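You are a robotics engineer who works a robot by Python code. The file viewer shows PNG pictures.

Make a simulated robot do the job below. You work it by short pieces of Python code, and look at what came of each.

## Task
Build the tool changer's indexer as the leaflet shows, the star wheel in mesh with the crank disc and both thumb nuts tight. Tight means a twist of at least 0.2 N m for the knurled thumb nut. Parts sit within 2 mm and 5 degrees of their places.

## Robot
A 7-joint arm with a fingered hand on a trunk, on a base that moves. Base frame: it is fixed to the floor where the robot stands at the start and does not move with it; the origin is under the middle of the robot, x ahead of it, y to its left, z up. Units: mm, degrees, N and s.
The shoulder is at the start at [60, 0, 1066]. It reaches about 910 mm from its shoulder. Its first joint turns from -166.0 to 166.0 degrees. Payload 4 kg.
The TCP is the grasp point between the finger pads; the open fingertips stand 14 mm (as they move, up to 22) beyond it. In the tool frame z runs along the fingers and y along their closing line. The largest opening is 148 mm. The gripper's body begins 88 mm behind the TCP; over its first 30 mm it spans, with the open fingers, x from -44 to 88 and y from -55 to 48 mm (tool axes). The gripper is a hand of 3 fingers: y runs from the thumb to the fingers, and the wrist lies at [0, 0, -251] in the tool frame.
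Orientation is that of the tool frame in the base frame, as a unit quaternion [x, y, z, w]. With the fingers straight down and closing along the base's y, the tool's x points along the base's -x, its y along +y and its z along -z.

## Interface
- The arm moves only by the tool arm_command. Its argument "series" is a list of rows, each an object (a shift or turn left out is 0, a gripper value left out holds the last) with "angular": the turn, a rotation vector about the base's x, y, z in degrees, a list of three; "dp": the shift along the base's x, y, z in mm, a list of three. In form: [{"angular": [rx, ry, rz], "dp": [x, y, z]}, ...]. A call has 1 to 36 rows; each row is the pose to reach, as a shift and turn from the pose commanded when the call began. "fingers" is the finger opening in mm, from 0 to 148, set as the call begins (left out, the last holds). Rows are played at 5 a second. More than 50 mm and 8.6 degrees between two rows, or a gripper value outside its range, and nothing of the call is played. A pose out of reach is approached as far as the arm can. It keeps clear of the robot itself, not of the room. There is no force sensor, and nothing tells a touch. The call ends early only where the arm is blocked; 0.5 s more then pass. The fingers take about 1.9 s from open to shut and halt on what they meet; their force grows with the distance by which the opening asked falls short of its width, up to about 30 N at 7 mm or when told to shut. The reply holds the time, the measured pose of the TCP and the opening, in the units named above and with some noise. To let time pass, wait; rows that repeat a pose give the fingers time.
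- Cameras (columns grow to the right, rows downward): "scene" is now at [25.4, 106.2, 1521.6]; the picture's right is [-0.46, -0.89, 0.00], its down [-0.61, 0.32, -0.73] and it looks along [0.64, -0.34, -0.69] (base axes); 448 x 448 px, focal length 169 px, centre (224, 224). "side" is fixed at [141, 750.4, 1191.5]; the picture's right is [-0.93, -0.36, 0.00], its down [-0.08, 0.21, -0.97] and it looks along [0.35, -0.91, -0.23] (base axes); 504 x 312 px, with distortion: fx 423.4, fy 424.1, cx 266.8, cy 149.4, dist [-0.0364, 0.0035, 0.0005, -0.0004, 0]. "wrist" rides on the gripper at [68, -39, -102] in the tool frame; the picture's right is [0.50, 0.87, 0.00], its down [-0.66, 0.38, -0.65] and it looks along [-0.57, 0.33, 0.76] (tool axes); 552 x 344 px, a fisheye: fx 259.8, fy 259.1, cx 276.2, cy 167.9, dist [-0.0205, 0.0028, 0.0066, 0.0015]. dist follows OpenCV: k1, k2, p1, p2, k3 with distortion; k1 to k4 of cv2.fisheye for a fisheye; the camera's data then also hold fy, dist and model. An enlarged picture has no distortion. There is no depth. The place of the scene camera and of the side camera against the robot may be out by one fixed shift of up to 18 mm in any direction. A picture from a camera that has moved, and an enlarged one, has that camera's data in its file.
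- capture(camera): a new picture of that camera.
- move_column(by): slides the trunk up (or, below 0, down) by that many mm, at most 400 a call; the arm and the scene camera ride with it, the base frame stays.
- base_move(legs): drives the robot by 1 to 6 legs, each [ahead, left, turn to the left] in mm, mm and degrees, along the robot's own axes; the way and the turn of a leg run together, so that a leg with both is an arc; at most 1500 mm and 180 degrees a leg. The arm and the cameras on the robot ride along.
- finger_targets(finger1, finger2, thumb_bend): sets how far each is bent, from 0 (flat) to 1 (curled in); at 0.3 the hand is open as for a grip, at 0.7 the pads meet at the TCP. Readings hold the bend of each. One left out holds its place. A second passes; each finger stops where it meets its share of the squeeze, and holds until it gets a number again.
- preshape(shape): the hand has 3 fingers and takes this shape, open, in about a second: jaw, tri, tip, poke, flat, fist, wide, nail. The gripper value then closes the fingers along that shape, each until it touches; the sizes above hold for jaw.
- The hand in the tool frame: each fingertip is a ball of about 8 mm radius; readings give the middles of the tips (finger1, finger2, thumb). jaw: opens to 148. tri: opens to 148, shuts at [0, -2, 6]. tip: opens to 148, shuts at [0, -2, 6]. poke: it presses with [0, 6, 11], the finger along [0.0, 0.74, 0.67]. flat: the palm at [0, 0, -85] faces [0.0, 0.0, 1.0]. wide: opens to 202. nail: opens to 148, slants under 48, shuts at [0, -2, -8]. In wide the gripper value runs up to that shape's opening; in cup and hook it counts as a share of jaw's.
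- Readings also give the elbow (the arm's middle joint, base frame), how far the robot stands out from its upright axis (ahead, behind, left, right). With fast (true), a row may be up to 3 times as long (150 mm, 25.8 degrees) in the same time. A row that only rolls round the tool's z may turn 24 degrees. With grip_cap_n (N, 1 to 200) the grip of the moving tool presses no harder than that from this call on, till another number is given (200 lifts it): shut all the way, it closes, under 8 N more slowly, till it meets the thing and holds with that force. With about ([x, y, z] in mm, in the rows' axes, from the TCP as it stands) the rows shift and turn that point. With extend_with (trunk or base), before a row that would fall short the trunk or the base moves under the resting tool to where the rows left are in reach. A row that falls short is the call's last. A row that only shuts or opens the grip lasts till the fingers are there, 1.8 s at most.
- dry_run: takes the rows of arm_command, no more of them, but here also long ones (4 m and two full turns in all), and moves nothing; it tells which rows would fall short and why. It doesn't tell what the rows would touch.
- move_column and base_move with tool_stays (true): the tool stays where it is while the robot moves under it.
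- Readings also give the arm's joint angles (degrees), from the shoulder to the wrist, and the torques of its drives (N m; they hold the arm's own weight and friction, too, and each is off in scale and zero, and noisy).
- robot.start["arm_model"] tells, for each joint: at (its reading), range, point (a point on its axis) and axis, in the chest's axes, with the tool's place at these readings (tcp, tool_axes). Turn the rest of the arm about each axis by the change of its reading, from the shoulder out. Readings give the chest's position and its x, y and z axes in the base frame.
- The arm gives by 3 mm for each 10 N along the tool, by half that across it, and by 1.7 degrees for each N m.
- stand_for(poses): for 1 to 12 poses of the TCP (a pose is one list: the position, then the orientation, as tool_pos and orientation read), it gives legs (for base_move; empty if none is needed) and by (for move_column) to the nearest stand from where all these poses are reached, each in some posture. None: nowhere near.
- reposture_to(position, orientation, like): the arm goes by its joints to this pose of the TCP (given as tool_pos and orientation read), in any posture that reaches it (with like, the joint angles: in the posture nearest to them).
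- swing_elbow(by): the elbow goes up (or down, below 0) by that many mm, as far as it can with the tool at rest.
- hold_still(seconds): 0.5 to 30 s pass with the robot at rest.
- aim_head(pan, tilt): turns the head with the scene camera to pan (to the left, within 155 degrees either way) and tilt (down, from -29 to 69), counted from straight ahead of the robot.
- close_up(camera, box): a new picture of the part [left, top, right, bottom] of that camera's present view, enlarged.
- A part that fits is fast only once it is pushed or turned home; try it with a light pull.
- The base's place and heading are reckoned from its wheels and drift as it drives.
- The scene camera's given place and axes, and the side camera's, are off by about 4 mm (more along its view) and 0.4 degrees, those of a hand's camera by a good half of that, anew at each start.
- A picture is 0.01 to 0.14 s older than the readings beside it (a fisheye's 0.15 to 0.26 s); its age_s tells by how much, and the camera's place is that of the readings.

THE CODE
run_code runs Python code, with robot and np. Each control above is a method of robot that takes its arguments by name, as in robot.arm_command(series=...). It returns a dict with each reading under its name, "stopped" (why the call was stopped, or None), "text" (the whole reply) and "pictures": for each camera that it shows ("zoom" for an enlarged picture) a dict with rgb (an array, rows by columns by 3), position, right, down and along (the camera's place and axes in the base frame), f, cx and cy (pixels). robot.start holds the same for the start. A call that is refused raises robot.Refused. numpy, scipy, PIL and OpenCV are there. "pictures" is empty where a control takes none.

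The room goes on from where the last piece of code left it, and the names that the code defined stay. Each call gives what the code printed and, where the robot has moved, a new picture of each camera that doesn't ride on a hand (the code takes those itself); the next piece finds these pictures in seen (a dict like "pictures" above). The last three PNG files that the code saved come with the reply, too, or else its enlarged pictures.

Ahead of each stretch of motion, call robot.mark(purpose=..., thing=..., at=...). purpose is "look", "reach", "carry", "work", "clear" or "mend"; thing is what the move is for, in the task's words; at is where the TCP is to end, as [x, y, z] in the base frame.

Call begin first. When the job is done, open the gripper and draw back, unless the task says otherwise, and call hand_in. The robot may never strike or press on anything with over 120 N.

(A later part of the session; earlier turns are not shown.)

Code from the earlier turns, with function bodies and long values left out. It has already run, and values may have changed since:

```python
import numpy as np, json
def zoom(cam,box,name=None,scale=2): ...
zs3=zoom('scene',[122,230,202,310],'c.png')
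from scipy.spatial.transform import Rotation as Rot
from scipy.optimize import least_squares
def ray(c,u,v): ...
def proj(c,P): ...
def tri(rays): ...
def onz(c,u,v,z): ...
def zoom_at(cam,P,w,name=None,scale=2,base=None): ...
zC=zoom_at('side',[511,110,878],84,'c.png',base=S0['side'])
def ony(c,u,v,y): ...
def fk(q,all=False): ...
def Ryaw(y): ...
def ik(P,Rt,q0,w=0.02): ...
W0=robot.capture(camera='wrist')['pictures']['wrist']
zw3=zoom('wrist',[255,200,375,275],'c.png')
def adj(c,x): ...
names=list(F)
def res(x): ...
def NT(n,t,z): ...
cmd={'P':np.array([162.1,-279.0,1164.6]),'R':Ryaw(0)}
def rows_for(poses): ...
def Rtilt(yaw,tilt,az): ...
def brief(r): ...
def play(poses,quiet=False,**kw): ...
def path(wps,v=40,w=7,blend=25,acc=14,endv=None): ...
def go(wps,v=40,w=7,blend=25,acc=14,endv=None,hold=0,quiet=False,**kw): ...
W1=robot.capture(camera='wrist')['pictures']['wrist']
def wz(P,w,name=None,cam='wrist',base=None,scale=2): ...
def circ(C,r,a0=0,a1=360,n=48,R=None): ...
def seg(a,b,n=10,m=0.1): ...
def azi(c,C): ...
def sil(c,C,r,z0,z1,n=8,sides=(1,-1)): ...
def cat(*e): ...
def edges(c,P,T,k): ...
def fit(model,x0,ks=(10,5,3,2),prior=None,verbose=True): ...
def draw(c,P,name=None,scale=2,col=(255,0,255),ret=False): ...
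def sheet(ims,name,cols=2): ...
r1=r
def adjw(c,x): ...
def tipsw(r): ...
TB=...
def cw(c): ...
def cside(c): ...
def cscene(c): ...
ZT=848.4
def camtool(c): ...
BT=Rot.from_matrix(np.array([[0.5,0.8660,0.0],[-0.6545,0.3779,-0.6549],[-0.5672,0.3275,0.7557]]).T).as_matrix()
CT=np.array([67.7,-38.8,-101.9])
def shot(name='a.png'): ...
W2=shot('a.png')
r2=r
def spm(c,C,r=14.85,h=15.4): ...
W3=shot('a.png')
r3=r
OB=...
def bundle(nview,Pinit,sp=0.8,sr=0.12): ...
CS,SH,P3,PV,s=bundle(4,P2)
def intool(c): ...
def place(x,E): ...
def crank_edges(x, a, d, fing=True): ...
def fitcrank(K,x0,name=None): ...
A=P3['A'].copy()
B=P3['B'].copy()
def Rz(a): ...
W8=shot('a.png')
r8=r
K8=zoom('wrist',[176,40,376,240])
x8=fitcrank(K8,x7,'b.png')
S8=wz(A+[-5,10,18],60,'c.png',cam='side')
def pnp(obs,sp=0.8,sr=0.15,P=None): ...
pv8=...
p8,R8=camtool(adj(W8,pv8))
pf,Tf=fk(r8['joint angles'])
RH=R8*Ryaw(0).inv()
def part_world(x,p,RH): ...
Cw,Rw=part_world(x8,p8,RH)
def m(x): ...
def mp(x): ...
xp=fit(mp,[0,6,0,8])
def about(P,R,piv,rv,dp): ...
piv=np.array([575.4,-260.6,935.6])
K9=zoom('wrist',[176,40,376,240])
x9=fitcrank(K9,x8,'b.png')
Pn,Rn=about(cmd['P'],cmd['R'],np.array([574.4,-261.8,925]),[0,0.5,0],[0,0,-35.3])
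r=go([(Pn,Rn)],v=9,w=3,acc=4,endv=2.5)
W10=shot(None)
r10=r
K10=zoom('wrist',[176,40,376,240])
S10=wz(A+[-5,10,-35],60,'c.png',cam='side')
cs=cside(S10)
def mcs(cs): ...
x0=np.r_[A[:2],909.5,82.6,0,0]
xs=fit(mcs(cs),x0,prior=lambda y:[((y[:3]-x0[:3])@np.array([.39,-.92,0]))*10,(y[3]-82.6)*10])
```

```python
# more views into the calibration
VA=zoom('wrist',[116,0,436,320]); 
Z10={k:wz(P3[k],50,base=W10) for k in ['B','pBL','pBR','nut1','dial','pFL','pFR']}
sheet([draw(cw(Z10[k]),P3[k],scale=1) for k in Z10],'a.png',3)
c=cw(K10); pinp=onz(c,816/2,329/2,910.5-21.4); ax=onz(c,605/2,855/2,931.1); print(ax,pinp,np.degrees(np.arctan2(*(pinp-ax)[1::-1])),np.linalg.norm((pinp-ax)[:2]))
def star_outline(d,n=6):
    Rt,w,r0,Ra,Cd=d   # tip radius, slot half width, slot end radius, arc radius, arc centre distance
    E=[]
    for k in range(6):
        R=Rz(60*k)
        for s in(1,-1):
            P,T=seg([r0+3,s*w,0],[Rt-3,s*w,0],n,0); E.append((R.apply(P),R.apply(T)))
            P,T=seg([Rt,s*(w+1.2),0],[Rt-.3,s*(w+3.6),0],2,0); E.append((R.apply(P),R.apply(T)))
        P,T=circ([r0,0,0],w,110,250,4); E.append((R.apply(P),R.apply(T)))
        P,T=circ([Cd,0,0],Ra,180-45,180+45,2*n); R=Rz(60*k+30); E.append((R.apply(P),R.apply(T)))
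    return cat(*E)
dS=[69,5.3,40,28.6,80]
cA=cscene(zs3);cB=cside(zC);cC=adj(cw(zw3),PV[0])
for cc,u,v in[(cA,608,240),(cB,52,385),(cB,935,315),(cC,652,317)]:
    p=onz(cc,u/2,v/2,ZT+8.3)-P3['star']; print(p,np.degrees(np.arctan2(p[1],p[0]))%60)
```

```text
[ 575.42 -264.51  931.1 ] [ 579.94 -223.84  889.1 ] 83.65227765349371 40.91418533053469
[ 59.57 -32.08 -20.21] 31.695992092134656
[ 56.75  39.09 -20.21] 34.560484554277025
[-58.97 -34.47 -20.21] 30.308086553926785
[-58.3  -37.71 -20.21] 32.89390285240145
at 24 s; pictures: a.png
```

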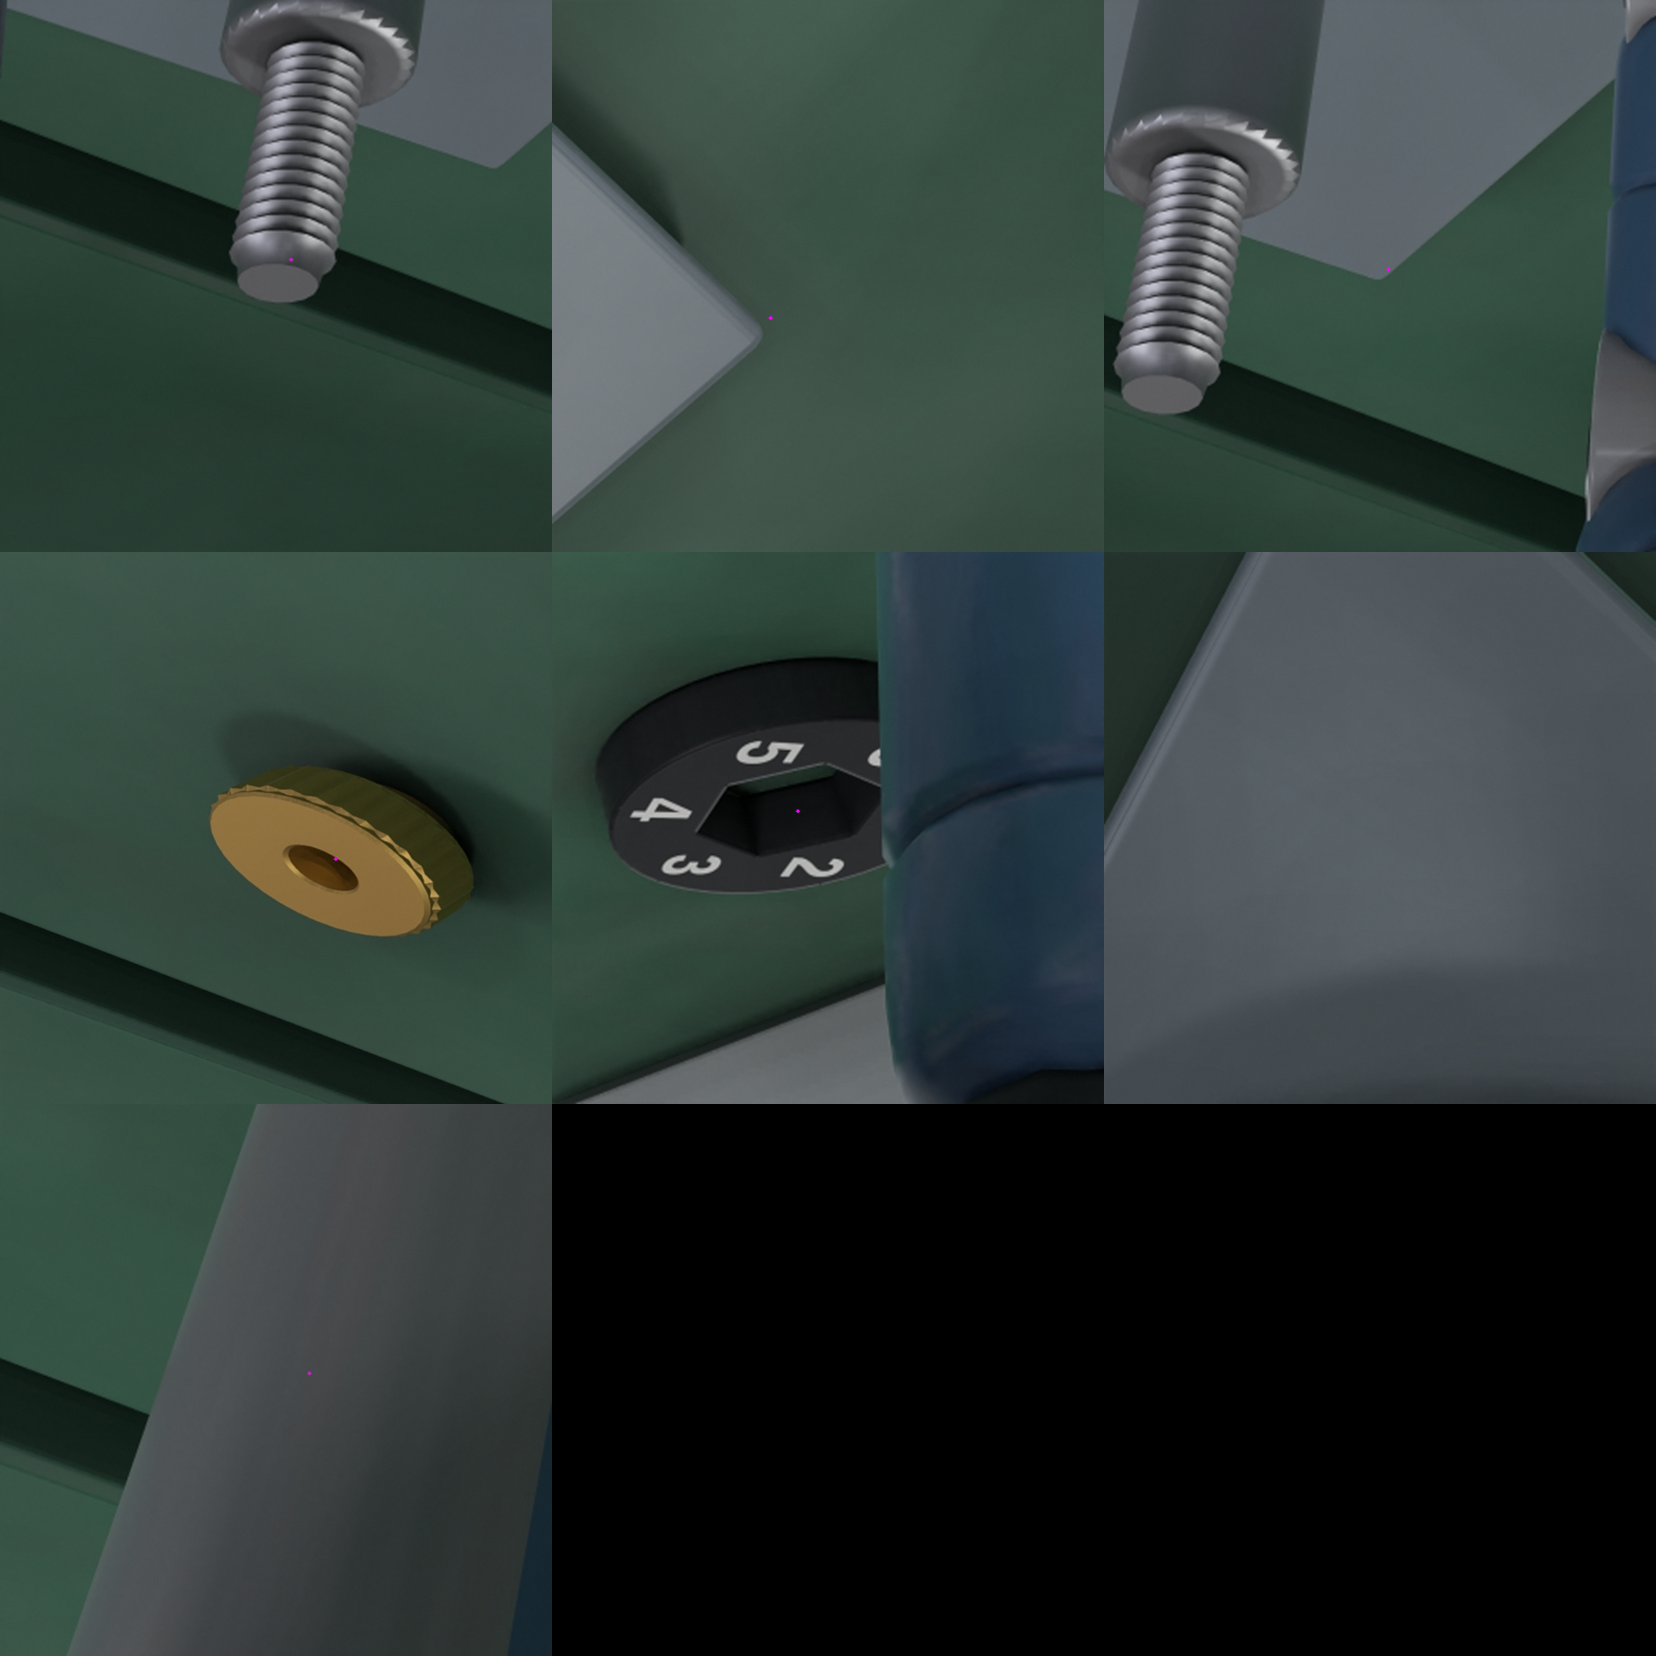

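```python
OB+=[('pBL',2,4,K8,1065/2,229/2,.15),('pBR',2,4,K8,372/2,927/2,.15),('B',2,4,K8,274/2,841/2,.15),('dial',2,4,K8,937/2,1043/2,.3),('nut1',2,4,W8,168/2,196/2,.6)]
OB+=[(k,2,5,Z10[k],u,v,.15) for k,u,v in[('B',278,283),('pBL',208,335),('pBR',276,280),('nut1',321,315),('dial',238,257)]]+[('A',2,5,K10,605/2,855/2,.15)]
TB=[(p,ci,vi,c,u,v,sg*2) for p,ci,vi,c,u,v,sg in TB]
CS,SH,P4,PV,s=bundle(6,P3)
for k in names: print(k,P4[k],P4[k]-P3[k])
print(np.linalg.norm(P4['A']-P4['B']),np.linalg.norm(P4['h1']-P4['h2']))
rd=[robot.start,r1,r2,r3,r8,r10]
for i,Wv in enumerate([W0,W1,W2,W3,W8,W10]):
    p,R=camtool(adj(Wv,PV[i])); ch=np.array(rd[i]['chest position']); pf,Tf=fk(rd[i]['joint angles'])
    print(i,'true-read',p-rd[i]['tool_pos'],'true-fk',p-pf-ch)
```

```text
44.73631144121786 
 [[ 1.63 -1.7  -0.68 -0.1   0.07  0.01]
 [-0.59  1.95 -6.68 -0.1   0.06 -0.04]
 [ 0.38 -0.73 -2.98  0.24  0.03  0.11]] [  7.01 -12.    -9.55] 
 [[-0.14  0.02 -0.32 -0.01  0.12  0.04]
 [ 0.22 -1.11  0.14 -0.02  0.12 -0.03]
 [ 0.56  0.13  0.5  -0.03 -0.02 -0.06]
 [-0.7   1.02  0.36 -0.02 -0.04 -0.1 ]
 [-0.07 -0.4   0.99  0.08  0.25  0.12]
 [ 0.06  0.59 -1.68 -0.18 -0.29  0.01]]
A [ 574.39 -262.49  931.16] [-0.04 -0.69  0.06]
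B [ 563.85 -341.99  931.09] [-0.3  -0.57  0.05]
pBL [ 641.17 -209.77  863.98] [-0.09 -0.91  0.16]
pFL [ 522.92 -193.46  863.97] [-0.06 -0.56  0.15]
pFR [ 493.85 -414.33  863.97] [-0.28 -0.43  0.15]
pBR [ 611.65 -430.26  863.98] [-0.05 -0.73  0.16]
dial [ 781.27 -403.77  858.68] [-0.14 -0.69 -0.21]
spacer [ 425.05 -293.57  863.46] [-0.04 -0.51  0.03]
nut1 [ 392.81 -360.39  863.04] [-0.08 -0.43  0.  ]
crank [ 338.17 -180.83  886.65] [ 0.06 -0.48  0.09]
pin [ 298.56 -184.75  865.23] [ 0.06 -0.44  0.1 ]
star [521.07  95.69 877.07] [ 0.19 -0.66  0.16]
h1 [630.38 235.77 870.23] [ 0.26 -0.76  0.22]
h2 [551.18 248.67 870.23] [ 0.29 -0.71  0.22]
nut2 [573.62 -56.25 863.05] [ 0.11 -0.65  0.02]
80.19595426074599 80.24478159661179
0 true-read [ 0.28  0.02 -0.85] true-fk [-0.32  0.34 -0.21]
1 true-read [-0.54 -1.07  0.34] true-fk [-0.17  0.07  0.33]
2 true-read [-0.18 -2.13 -1.14] true-fk [0.17 0.49 0.07]
3 true-read [-0.57 -1.12 -0.73] true-fk [-0.99  0.35  0.43]
4 true-read [-0.04  0.51 -0.83] true-fk [-0.73  0.65  0.39]
5 true-read [ 1.27  0.05 -1.32] true-fk [0.49 0.33 0.24]
at 24 s; pictures: none, as the robot has not moved
```

```python
A=P4['A'].copy();B=P4['B'].copy(); azBA=np.degrees(np.arctan2(*(A-B)[1::-1]))
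cA=cscene(zs3);cB=cside(zC);cC=adj(cw(zw3),PV[0])
def m(x):
    E=place(np.r_[x[:4],0,0],star_outline(np.r_[x[4:8],80]))
    return [(cA,*E),(cB,*E),(cC,*E)]
x=fit(m,[521,95.7,ZT+8.3,32.4,69,5.3,40,28.6],ks=(5,3,2,2))
draw(cB,m(x)[1][1],'a.png'); xstar=x.copy()
yawPlace=-120; yawPick=yawPlace-((azBA-30)-xstar[3]); print(azBA,yawPick)
robot.mark(purpose='clear',thing='crank disc',at=[568,-255,965])
r=robot.preshape(shape='tri'); print(brief(r))
```

```text
fit [521.24  95.67 856.07  31.87  69.21   5.23  39.78  28.3 ] med res px 0.25 n 576
82.44652257653219 -140.57657446065224
t=24.9 pos=[567.6, -261.6, 904.5] open=138.9 stop=None
 tips=[[67.7, 38.9, 7.9], [-67.7, 38.5, 8.0], [-0.2, -78.0, 8.8]] bend=[0.32, 0.32, 0.32]
 q=[4.6, 51.6, -41.6, 73.4, 36.2, 66.6, -47.9]
 tq=[0.04, -16.4, -3.05, -5.15, 0.0, 0.09, 0.01] chest=[0.7, -0.5, 1063.9] elbow=[338.4, -43.7, 1254.0]
at 25 s; pictures: scene, side, a.png
```

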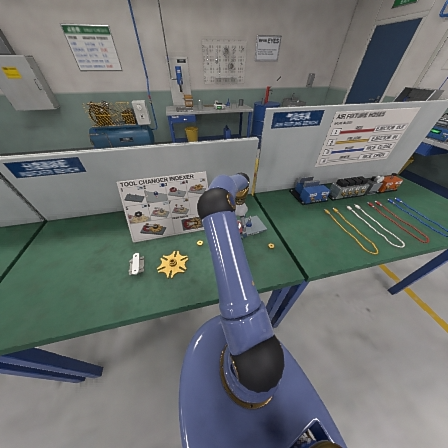

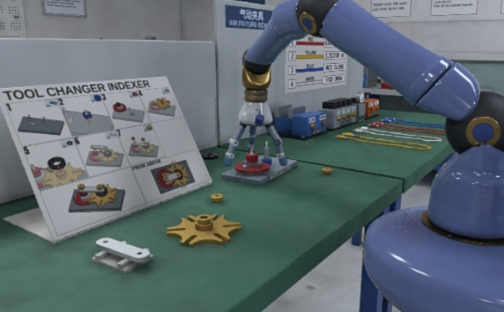

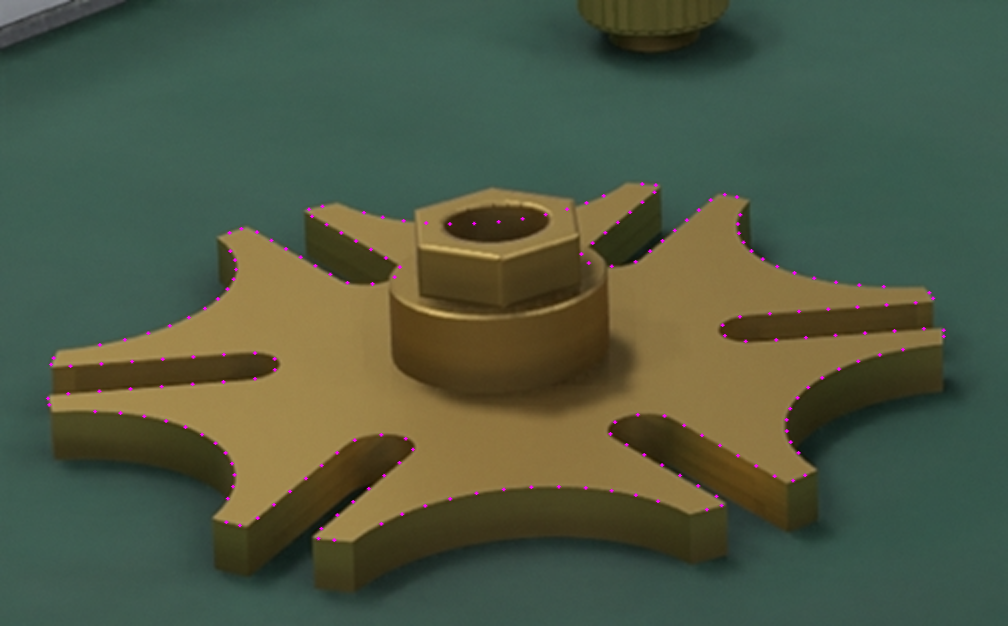

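```python
def truetool(r):
    pf,Tf=fk(r['joint angles']); return pf+np.array(r['chest position'])+[-0.25,0.35,0.2],Rot.from_matrix(Tf)
yawPick=-130
g=np.array([521.2,95.7,872.0]); OFF=np.array([0.3,0.0,-0.8])
robot.mark(purpose='reach',thing='star wheel',at=g.tolist())
r=go([([567,-260,975],Ryaw(-91)),([522,70,960],Ryaw(yawPick)),(g-OFF+[0,0,35],Ryaw(yawPick)),(g-OFF,Ryaw(yawPick))],v=42,acc=12,endv=6,blend=28,fingers=54)
W11=shot('c.png'); r11=r; print(truetool(r)[0])
K11=zoom('wrist',[146,0,406,260],'a.png'); S11=wz([521,96,872],84,'b.png',cam='side')
```

```text
t=28.7 pos=[519.8, 96.0, 873.0] open=54.5 stop=None
 tips=[[30.3, 16.6, 5.7], [-30.1, 17.3, 6.3], [-0.1, -34.8, 5.8]] bend=[0.56, 0.56, 0.55]
 q=[-48.2, 44.6, -50.9, 101.5, 41.9, 54.9, 19.8]
 tq=[-0.69, -13.56, -3.87, -3.95, -0.03, -0.05, -0.01] chest=[0.2, -1.0, 1064.2] elbow=[247.7, 171.0, 1289.6]
 err [-1.1  0.3  0.2] [0.1  0.05 0.05]
camtool [521.52  97.63 873.87] -cmd [0.62 1.93 1.07] [ 0.24 -0.02 -0.02]
[520.69  95.03 873.47]
at 29 s; pictures: scene, side, c.png, a.png, b.png
```

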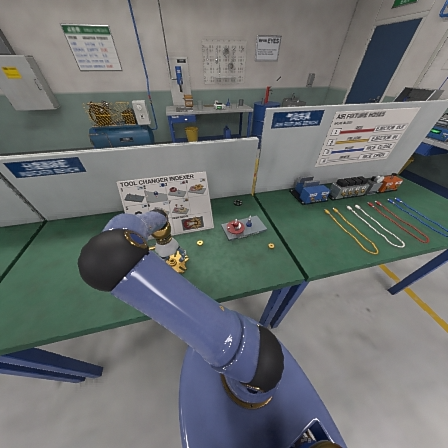

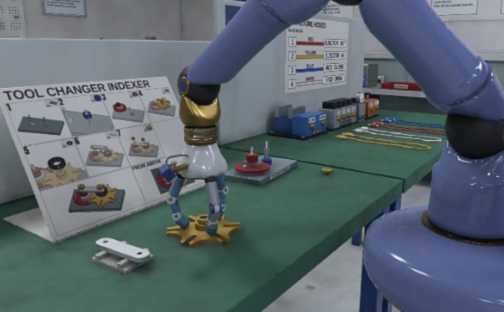

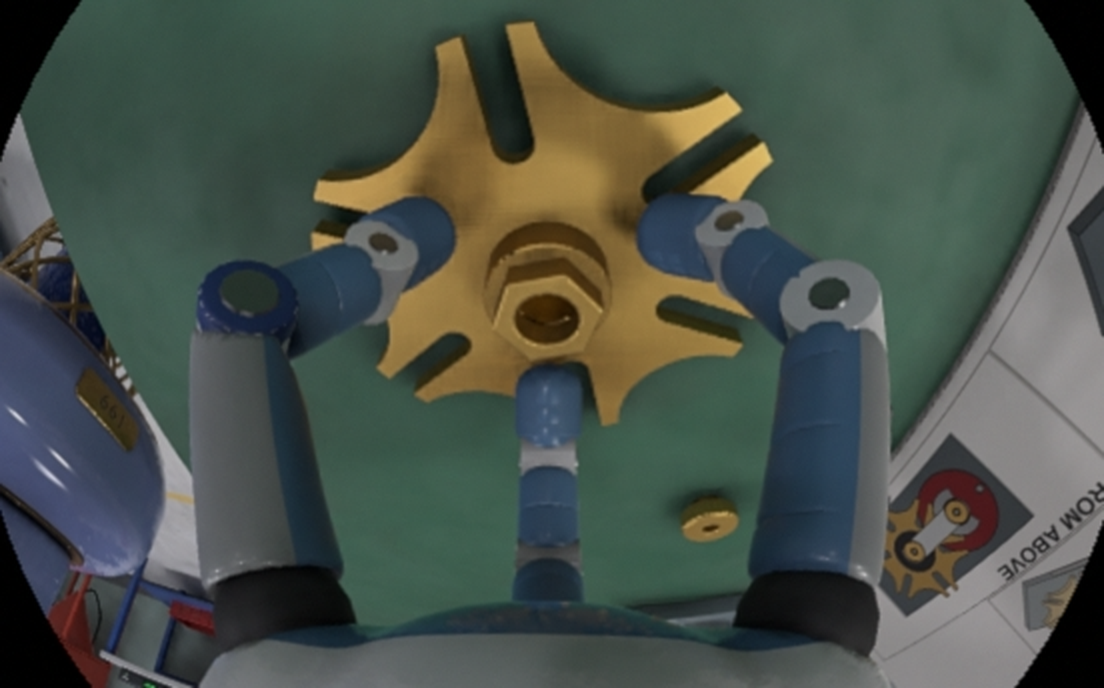

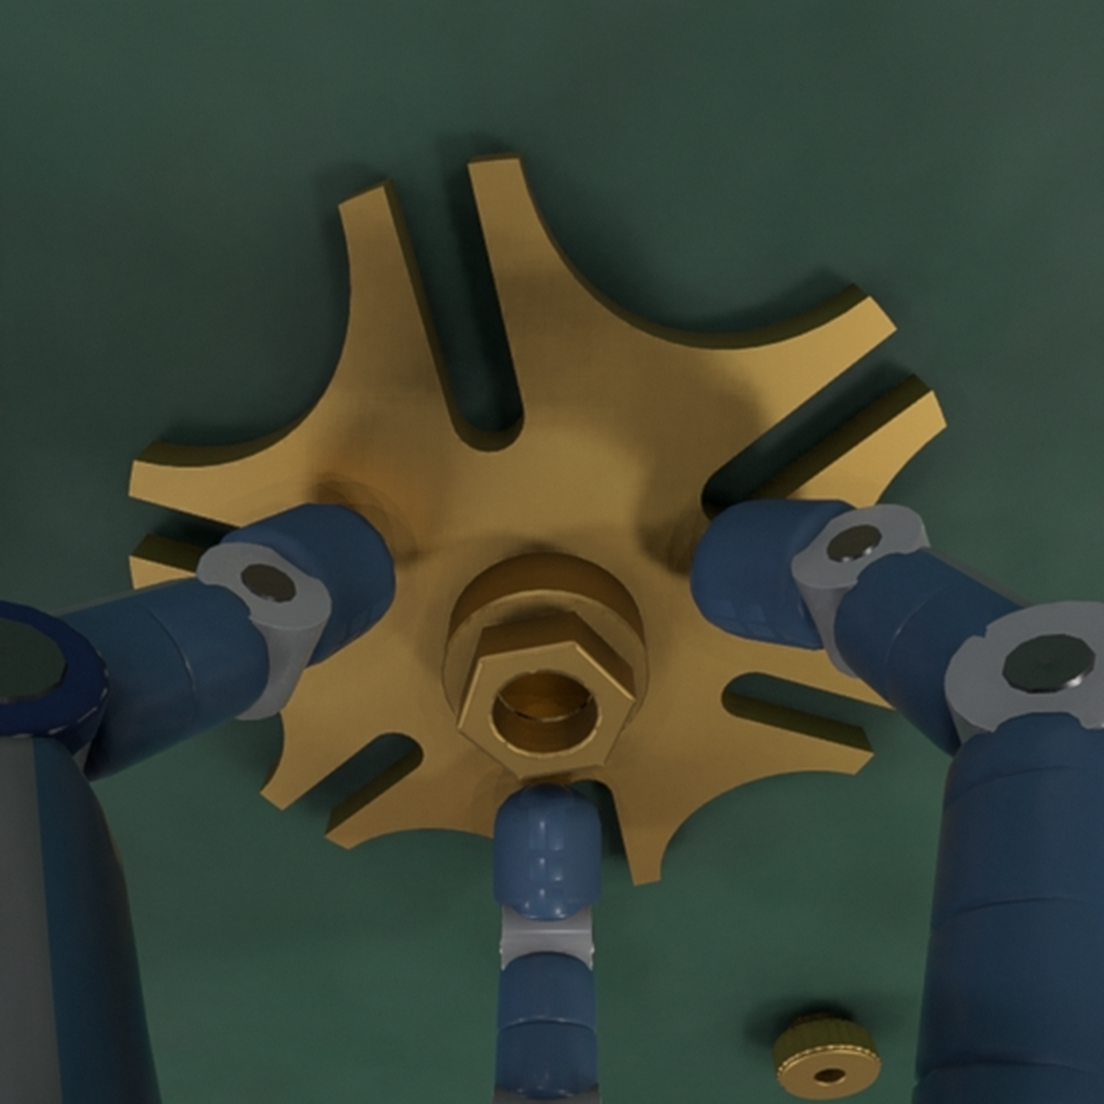

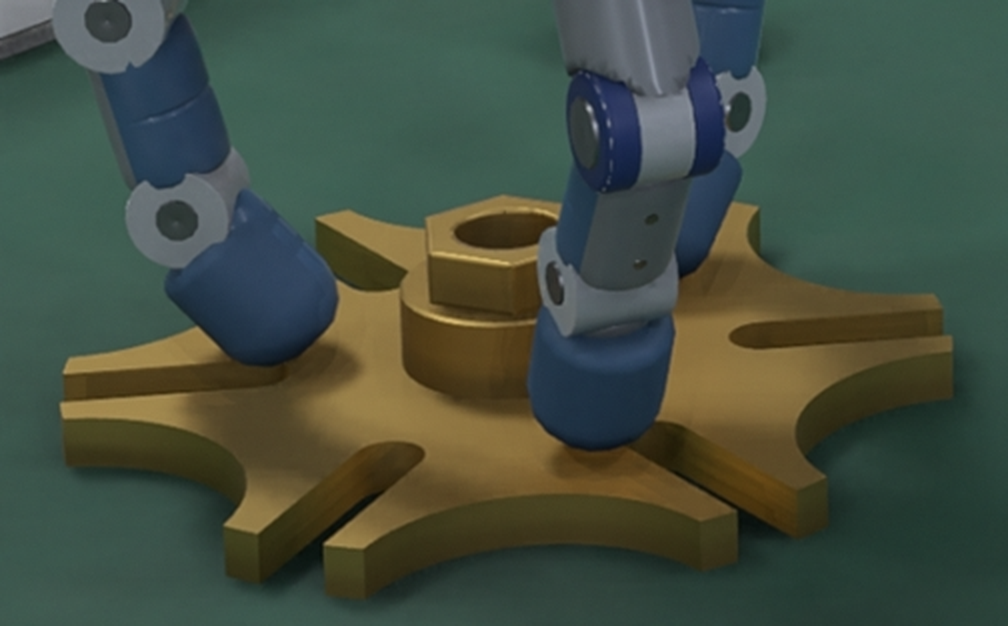

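```python
dS=np.r_[xstar[4:8],80]
def fingermask(c,P):
    """True where the picture near the projected point is not finger-coloured (blue/grey)"""
    uv=proj(c,P); im=c['rgb'].astype(float); H,W=im.shape[:2]; ok=np.ones(len(P),bool)
    for du in(-5,0,5):
        for dv in(-5,0,5):
            u=np.clip((uv[:,0]+du).astype(int),0,W-1);v=np.clip((uv[:,1]+dv).astype(int),0,H-1); p=im[v,u]
            ok&=~(p[:,2]>p[:,1]*1.25)
    return ok
def star_edges(x,a):
    # local origin: plate top centre. only the top edges whose wall faces away from the camera or that border a dark wall
    E=star_outline(dS,8)
    hexv=[np.array([14.05*np.cos(np.radians(60*k)),14.05*np.sin(np.radians(60*k)),21-.3]) for k in range(7)]
    return place(x,E)
def fitstar(K,x0,name=None,ks=(10,6,3,2)):
    c=intool(K); P,T=star_edges(np.array(x0,float),0)
    rel=P-np.array(x0[:3]); az=np.degrees(np.arctan2(rel[:,1],rel[:,0]))
    keep=fingermask(c,P)
    m=lambda x:[(c,*[e[keep] for e in star_edges(x,0)])]
    x=fit(m,x0,ks=ks)
    if name: draw(c,m(x)[0][1],name)
    return x
y11=fitstar(K11,[0,0,856.1-873.4,31.87+130,0,0])
r=play([(cmd['P']-[0,0,1.2],cmd['R'])],fingers=0,grip_cap_n=15)
K12=zoom('wrist',[146,0,406,260]); y12=fitstar(K12,y11)
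robot.mark(purpose='carry',thing='star wheel',at=[*B[:2].tolist(),904])
r=go([(cmd['P']+[0,0,20],cmd['R'])],v=10,acc=5,hold=2)
K13=zoom('wrist',[146,0,406,260]); y13=fitstar(K13,y12,'a.png'); S13=wz([521,96,885],84,'b.png',cam='side')
```

```text
fit [  1.24   0.21 -17.79 161.94   0.18  -0.12] med res px 0.1 n 192
t=29.4 pos=[521.7, 96.4, 872.0] open=43.6 stop=None
 tips=[[25.5, 14.8, 5.9], [-24.7, 14.4, 5.6], [0.2, -28.7, 5.7]] bend=[0.59, 0.59, 0.58]
 q=[-48.2, 44.5, -50.8, 101.6, 42.0, 54.6, 19.6]
 tq=[-0.18, -12.39, -3.09, -3.04, -0.17, 0.26, 0.03] chest=[0.2, -1.1, 1064.2] elbow=[247.7, 171.0, 1289.6]
 err [0.8 0.7 0.4] [ 0.15 -0.06  0.05]
fit [  1.74   0.03 -15.87 161.91   0.07  -0.36] med res px 0.03 n 191
t=31.1 pos=[522.1, 96.5, 891.3] open=30.7 stop=None
 tips=[[17.1, 10.3, 5.0], [-19.0, 12.5, 5.5], [0.2, -22.4, 4.6]] bend=[0.64, 0.62, 0.62]
 q=[-49.9, 43.7, -53.6, 100.9, 41.4, 57.4, 20.1]
 tq=[-0.39, -15.33, -5.27, -6.04, -0.01, 0.07, 0.05] chest=[-0.1, -0.4, 1066.1] elbow=[241.4, 170.1, 1292.2]
 err [ 1.2  0.8 -0.3] [ 0.06  0.15 -0.1 ]
fit [  2.08  -0.27 -16.66 162.19   0.5    0.34] med res px 0.23 n 186
at 31 s; pictures: scene, side, a.png, b.png
```

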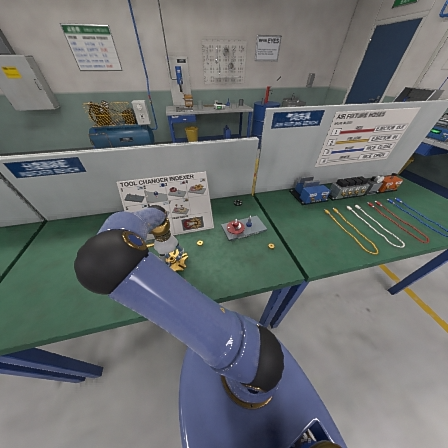

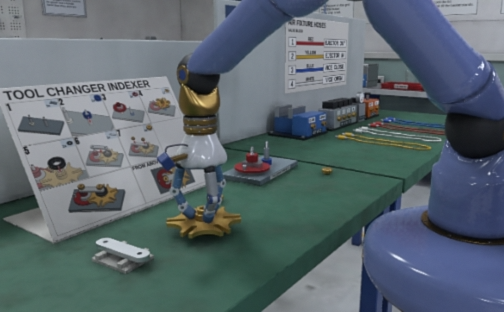

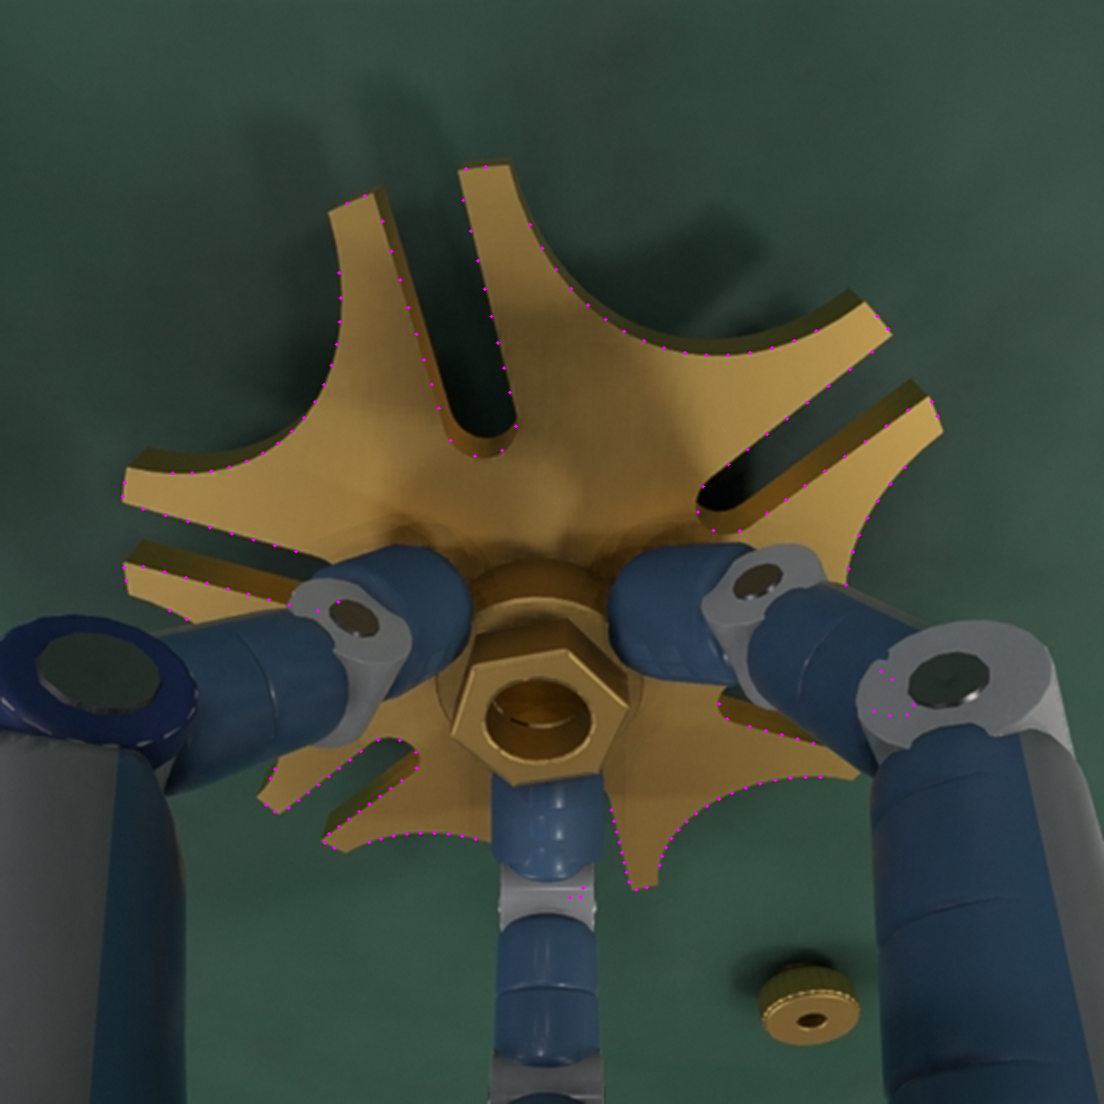

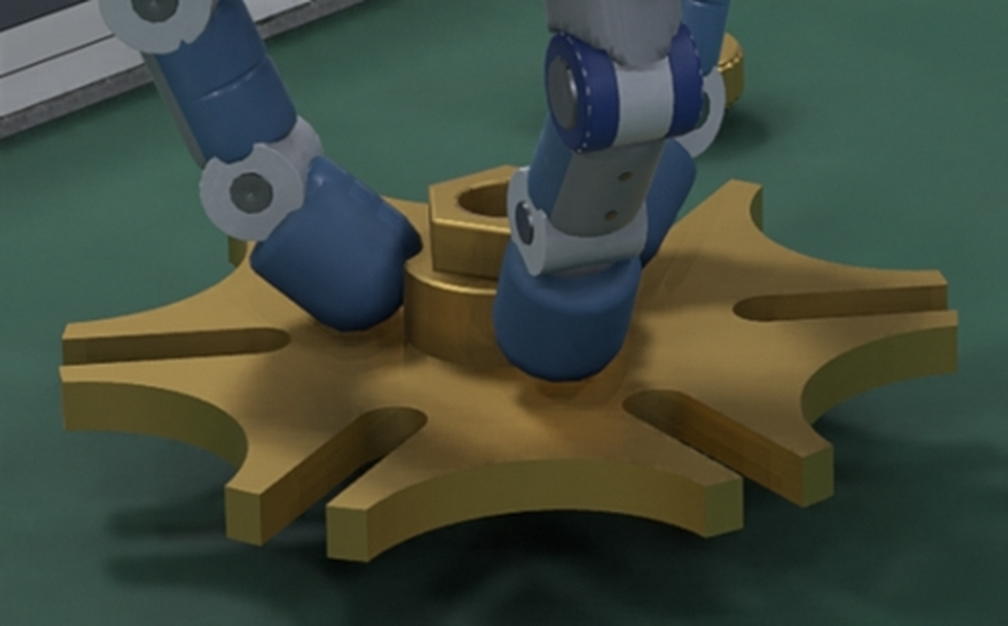

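```python
r=go([([505,-40,912],Ryaw(-122))],v=40,w=8,acc=14)
K14=zoom('wrist',[146,0,406,260]); y14=fitstar(K14,y13,'a.png')
```

```text
t=33.1 pos=[505.4, -39.1, 911.5] open=30.7 stop=None
 tips=[[17.0, 9.5, 5.2], [-20.3, 11.1, 4.7], [0.2, -22.4, 4.6]] bend=[0.64, 0.62, 0.62]
 q=[-35.6, 37.7, -54.3, 105.7, 36.6, 55.9, -2.5]
 tq=[-0.78, -14.37, -4.75, -5.81, 0.03, 0.03, 0.01] chest=[-0.1, -0.5, 1065.8] elbow=[257.5, 106.4, 1323.3]
 err [ 0.4  0.9 -0.5] [-0.26 -0.01 -0.  ]
fit [  2.23  -0.37 -16.88 161.81   0.65   0.48] med res px 0.24 n 186
at 33 s; pictures: scene, side, a.png
```

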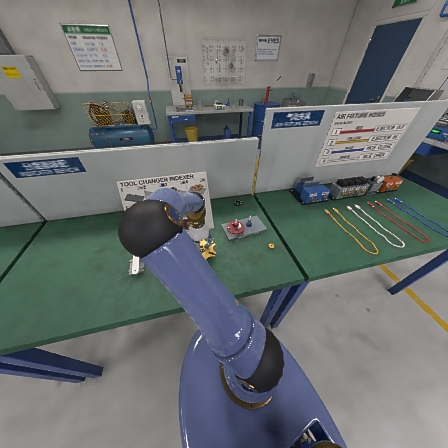

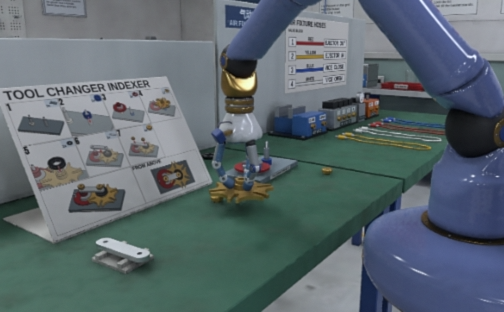

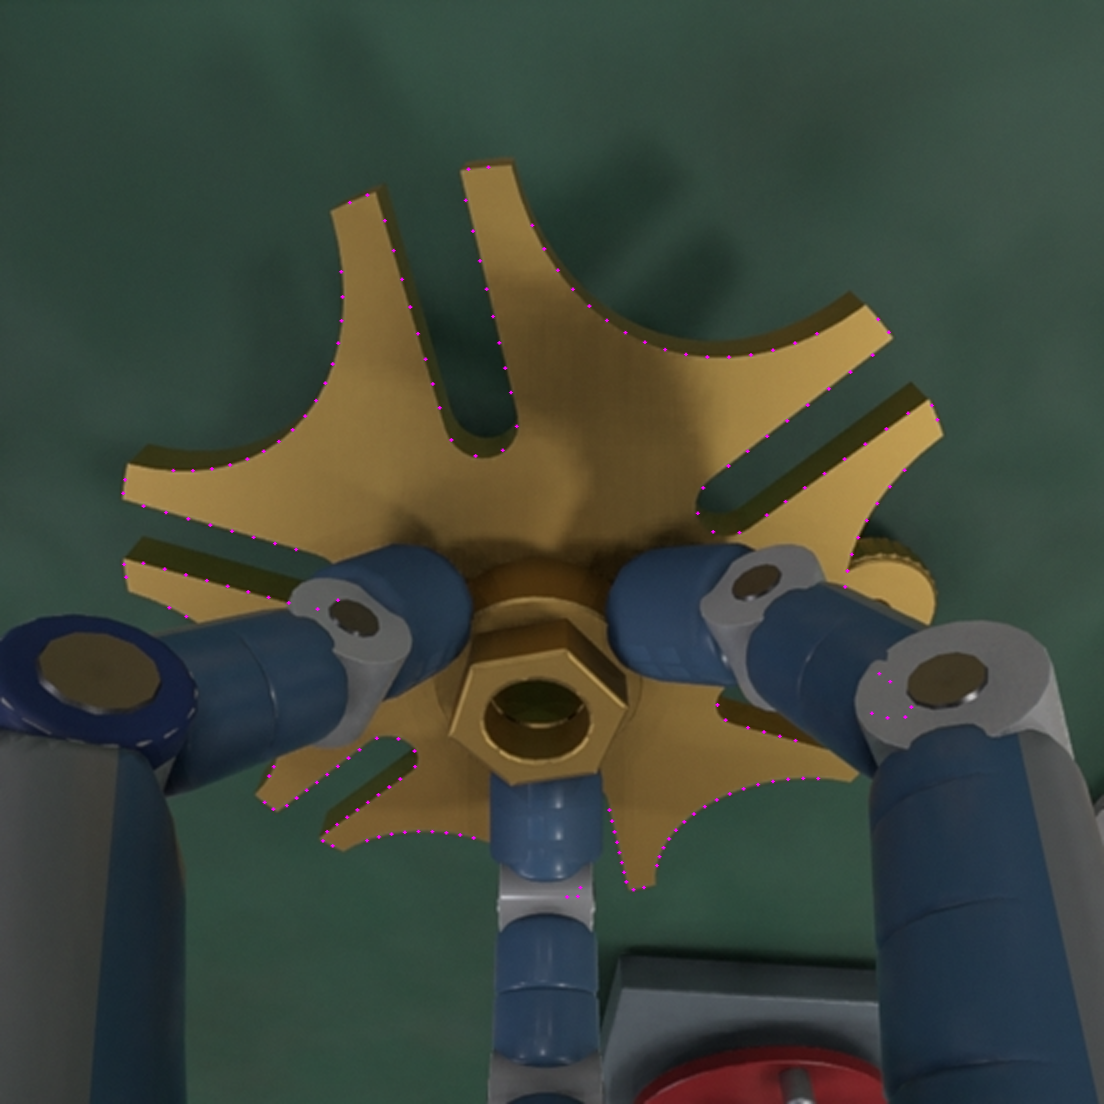

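```python
def hand_for(x,Pw,yaw):
    """tool pose that puts a part (pose x in the hand frame) level at Pw with this yaw"""
    Rp=Rot.from_rotvec(np.radians([x[4],x[5],0]))*Rz(x[3]); RH=Rz(yaw)*Rp.inv()
    return np.array(Pw)-RH.apply(x[:3]),RH*Ryaw(0)
Ph,Rh=hand_for(y14,B+[0,0,5.5+8],azBA-30)
OFF=np.array([0.4,0.0,-0.4])
r=go([([520,-130,980],Ryaw(-116)),(Ph+[-4,22,17],Rh),(Ph-OFF,Rh)],v=38,w=8,acc=12,endv=6,blend=25,hold=1)
W15=shot('c.png'); r15=r; K15=zoom('wrist',[146,0,406,260]); y15=fitstar(K15,y14,'a.png')
S15=wz(B+[-5,10,0],70,'b.png',cam='side')
print(truetool(r)[0])
```

```text
t=36.5 pos=[565.2, -339.4, 960.8] open=30.0 stop=None
 tips=[[17.4, 9.0, 4.9], [-20.3, 11.1, 4.7], [0.2, -22.4, 4.6]] bend=[0.64, 0.62, 0.62]
 q=[15.4, 58.2, -46.5, 50.5, 37.5, 83.7, -30.4]
 tq=[-0.36, -22.52, -4.25, -6.25, -0.13, 0.01, 0.03] chest=[-0.1, -1.5, 1065.5] elbow=[339.2, -106.1, 1223.5]
 err [ 0.44  0.53 -1.04] [-0.04  0.02  0.15]
camtool [ 564.74 -339.58  960.95] -cmd [-0.03  0.35 -0.89] [-0.02  0.11  0.11]
fit [  2.42  -0.6  -17.35 162.04   0.66   0.33] med res px 0.23 n 186
[ 564.51 -340.29  962.16]
at 37 s; pictures: scene, side, c.png, a.png, b.png
```

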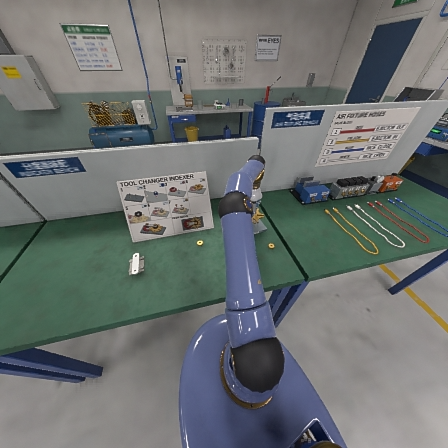

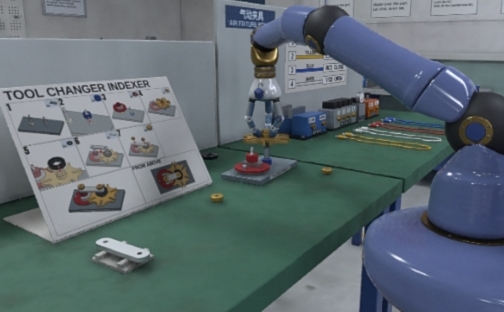

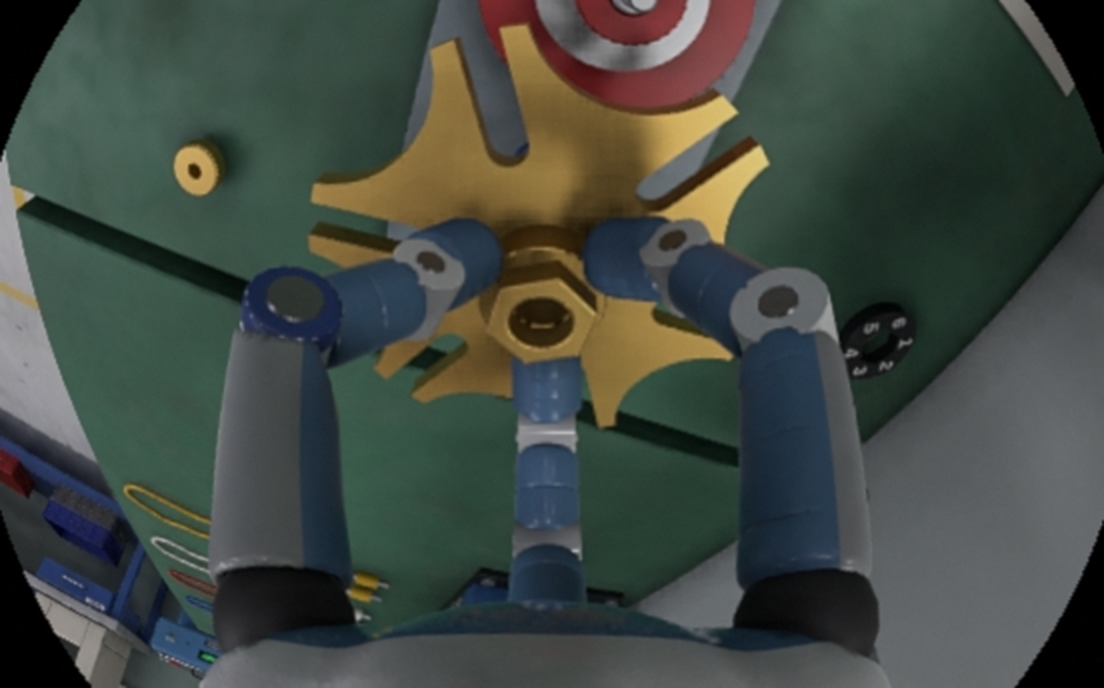

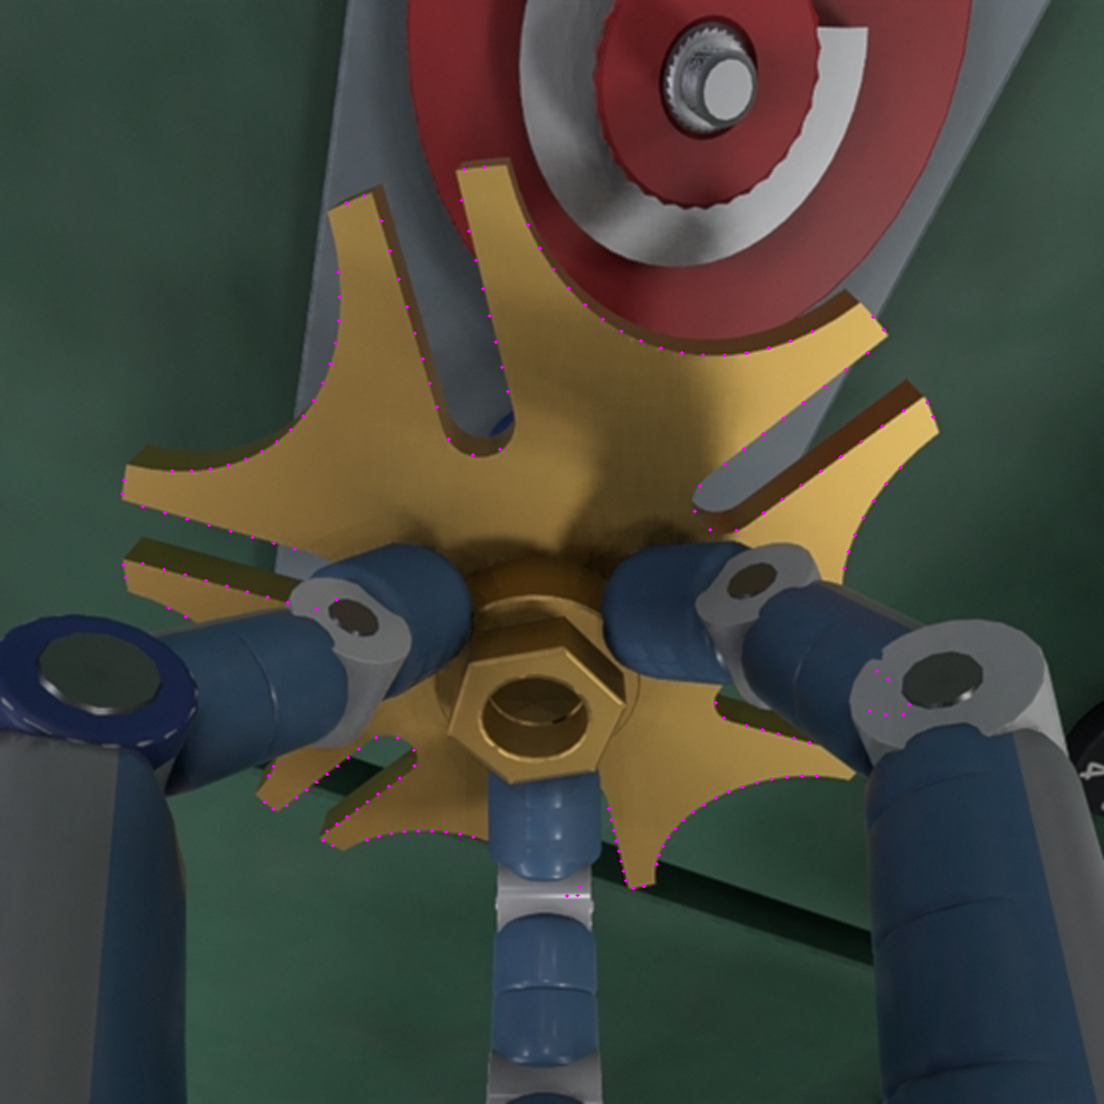

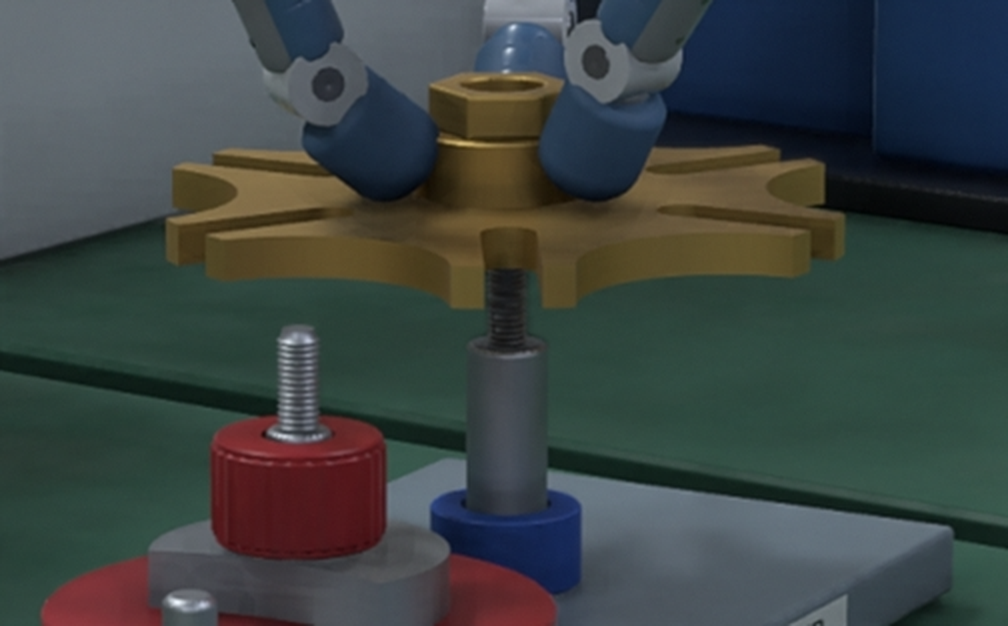

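```python
def camfrom(c,p,R):
    o=dict(c); o['position']=p+R.apply(CT); o['right'],o['down'],o['along']=R.apply(BT.T); return adjw(o,CS[2])
def pnp2(r,obs,sp=0.6,sr=0.12):
    p0,R0=truetool(r)
    def pose(x): return p0+x[:3],Rot.from_rotvec(np.radians(x[3:]))*R0
    def f(x):
        e=list(x[:3]/sp)+list(x[3:]/sr); p,R=pose(x)
        for k,c,u,v,sg in obs:
            o,d=ray(camfrom(c,p,R),u,v); e+=list(np.cross((P4[k] if isinstance(k,str) else k)-o,d)/sg)
        return e
    s=least_squares(f,np.zeros(6)); print('pnp',s.x,'cost',round(s.cost,1)); return pose(s.x)
def world_of(x,p,R):
    C,Rw=part_world(x,p,R*Ryaw(0).inv()); ex=Rw.apply([1,0,0]); ez=Rw.apply([0,0,1])
    print('part',C,'yaw',round(np.degrees(np.arctan2(ex[1],ex[0])),2),'lean deg (x,y)',np.degrees(ez[:2])); return C,Rw
Zn=wz(P4['nut1'],50,base=W15);Zd=wz(P4['dial'],50,base=W15)
p,R=pnp2(r15,[('A',K15,728/2,89/2,.12),('nut1',W15,195/2,171/2,.6),('dial',W15,880/2,344/2,.8)])
C,Rw=world_of(y15,p,R); print(C+Rw.apply([0,0,-8])-B, azBA-30)
sheet([draw(camfrom(Zn,p,R),P4['nut1'],scale=1),draw(camfrom(Zd,p,R),P4['dial'],scale=1)],'a.png')
```

```text
pnp [ 1.25  0.63 -0.56  0.01 -0.11 -0.16] cost 7.0
part [ 564.16 -341.83  944.28] yaw 52.67 lean deg (x,y) [0.07 0.17]
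[0.3  0.13 5.19] 52.44652257653219
at 37 s; pictures: a.png
```

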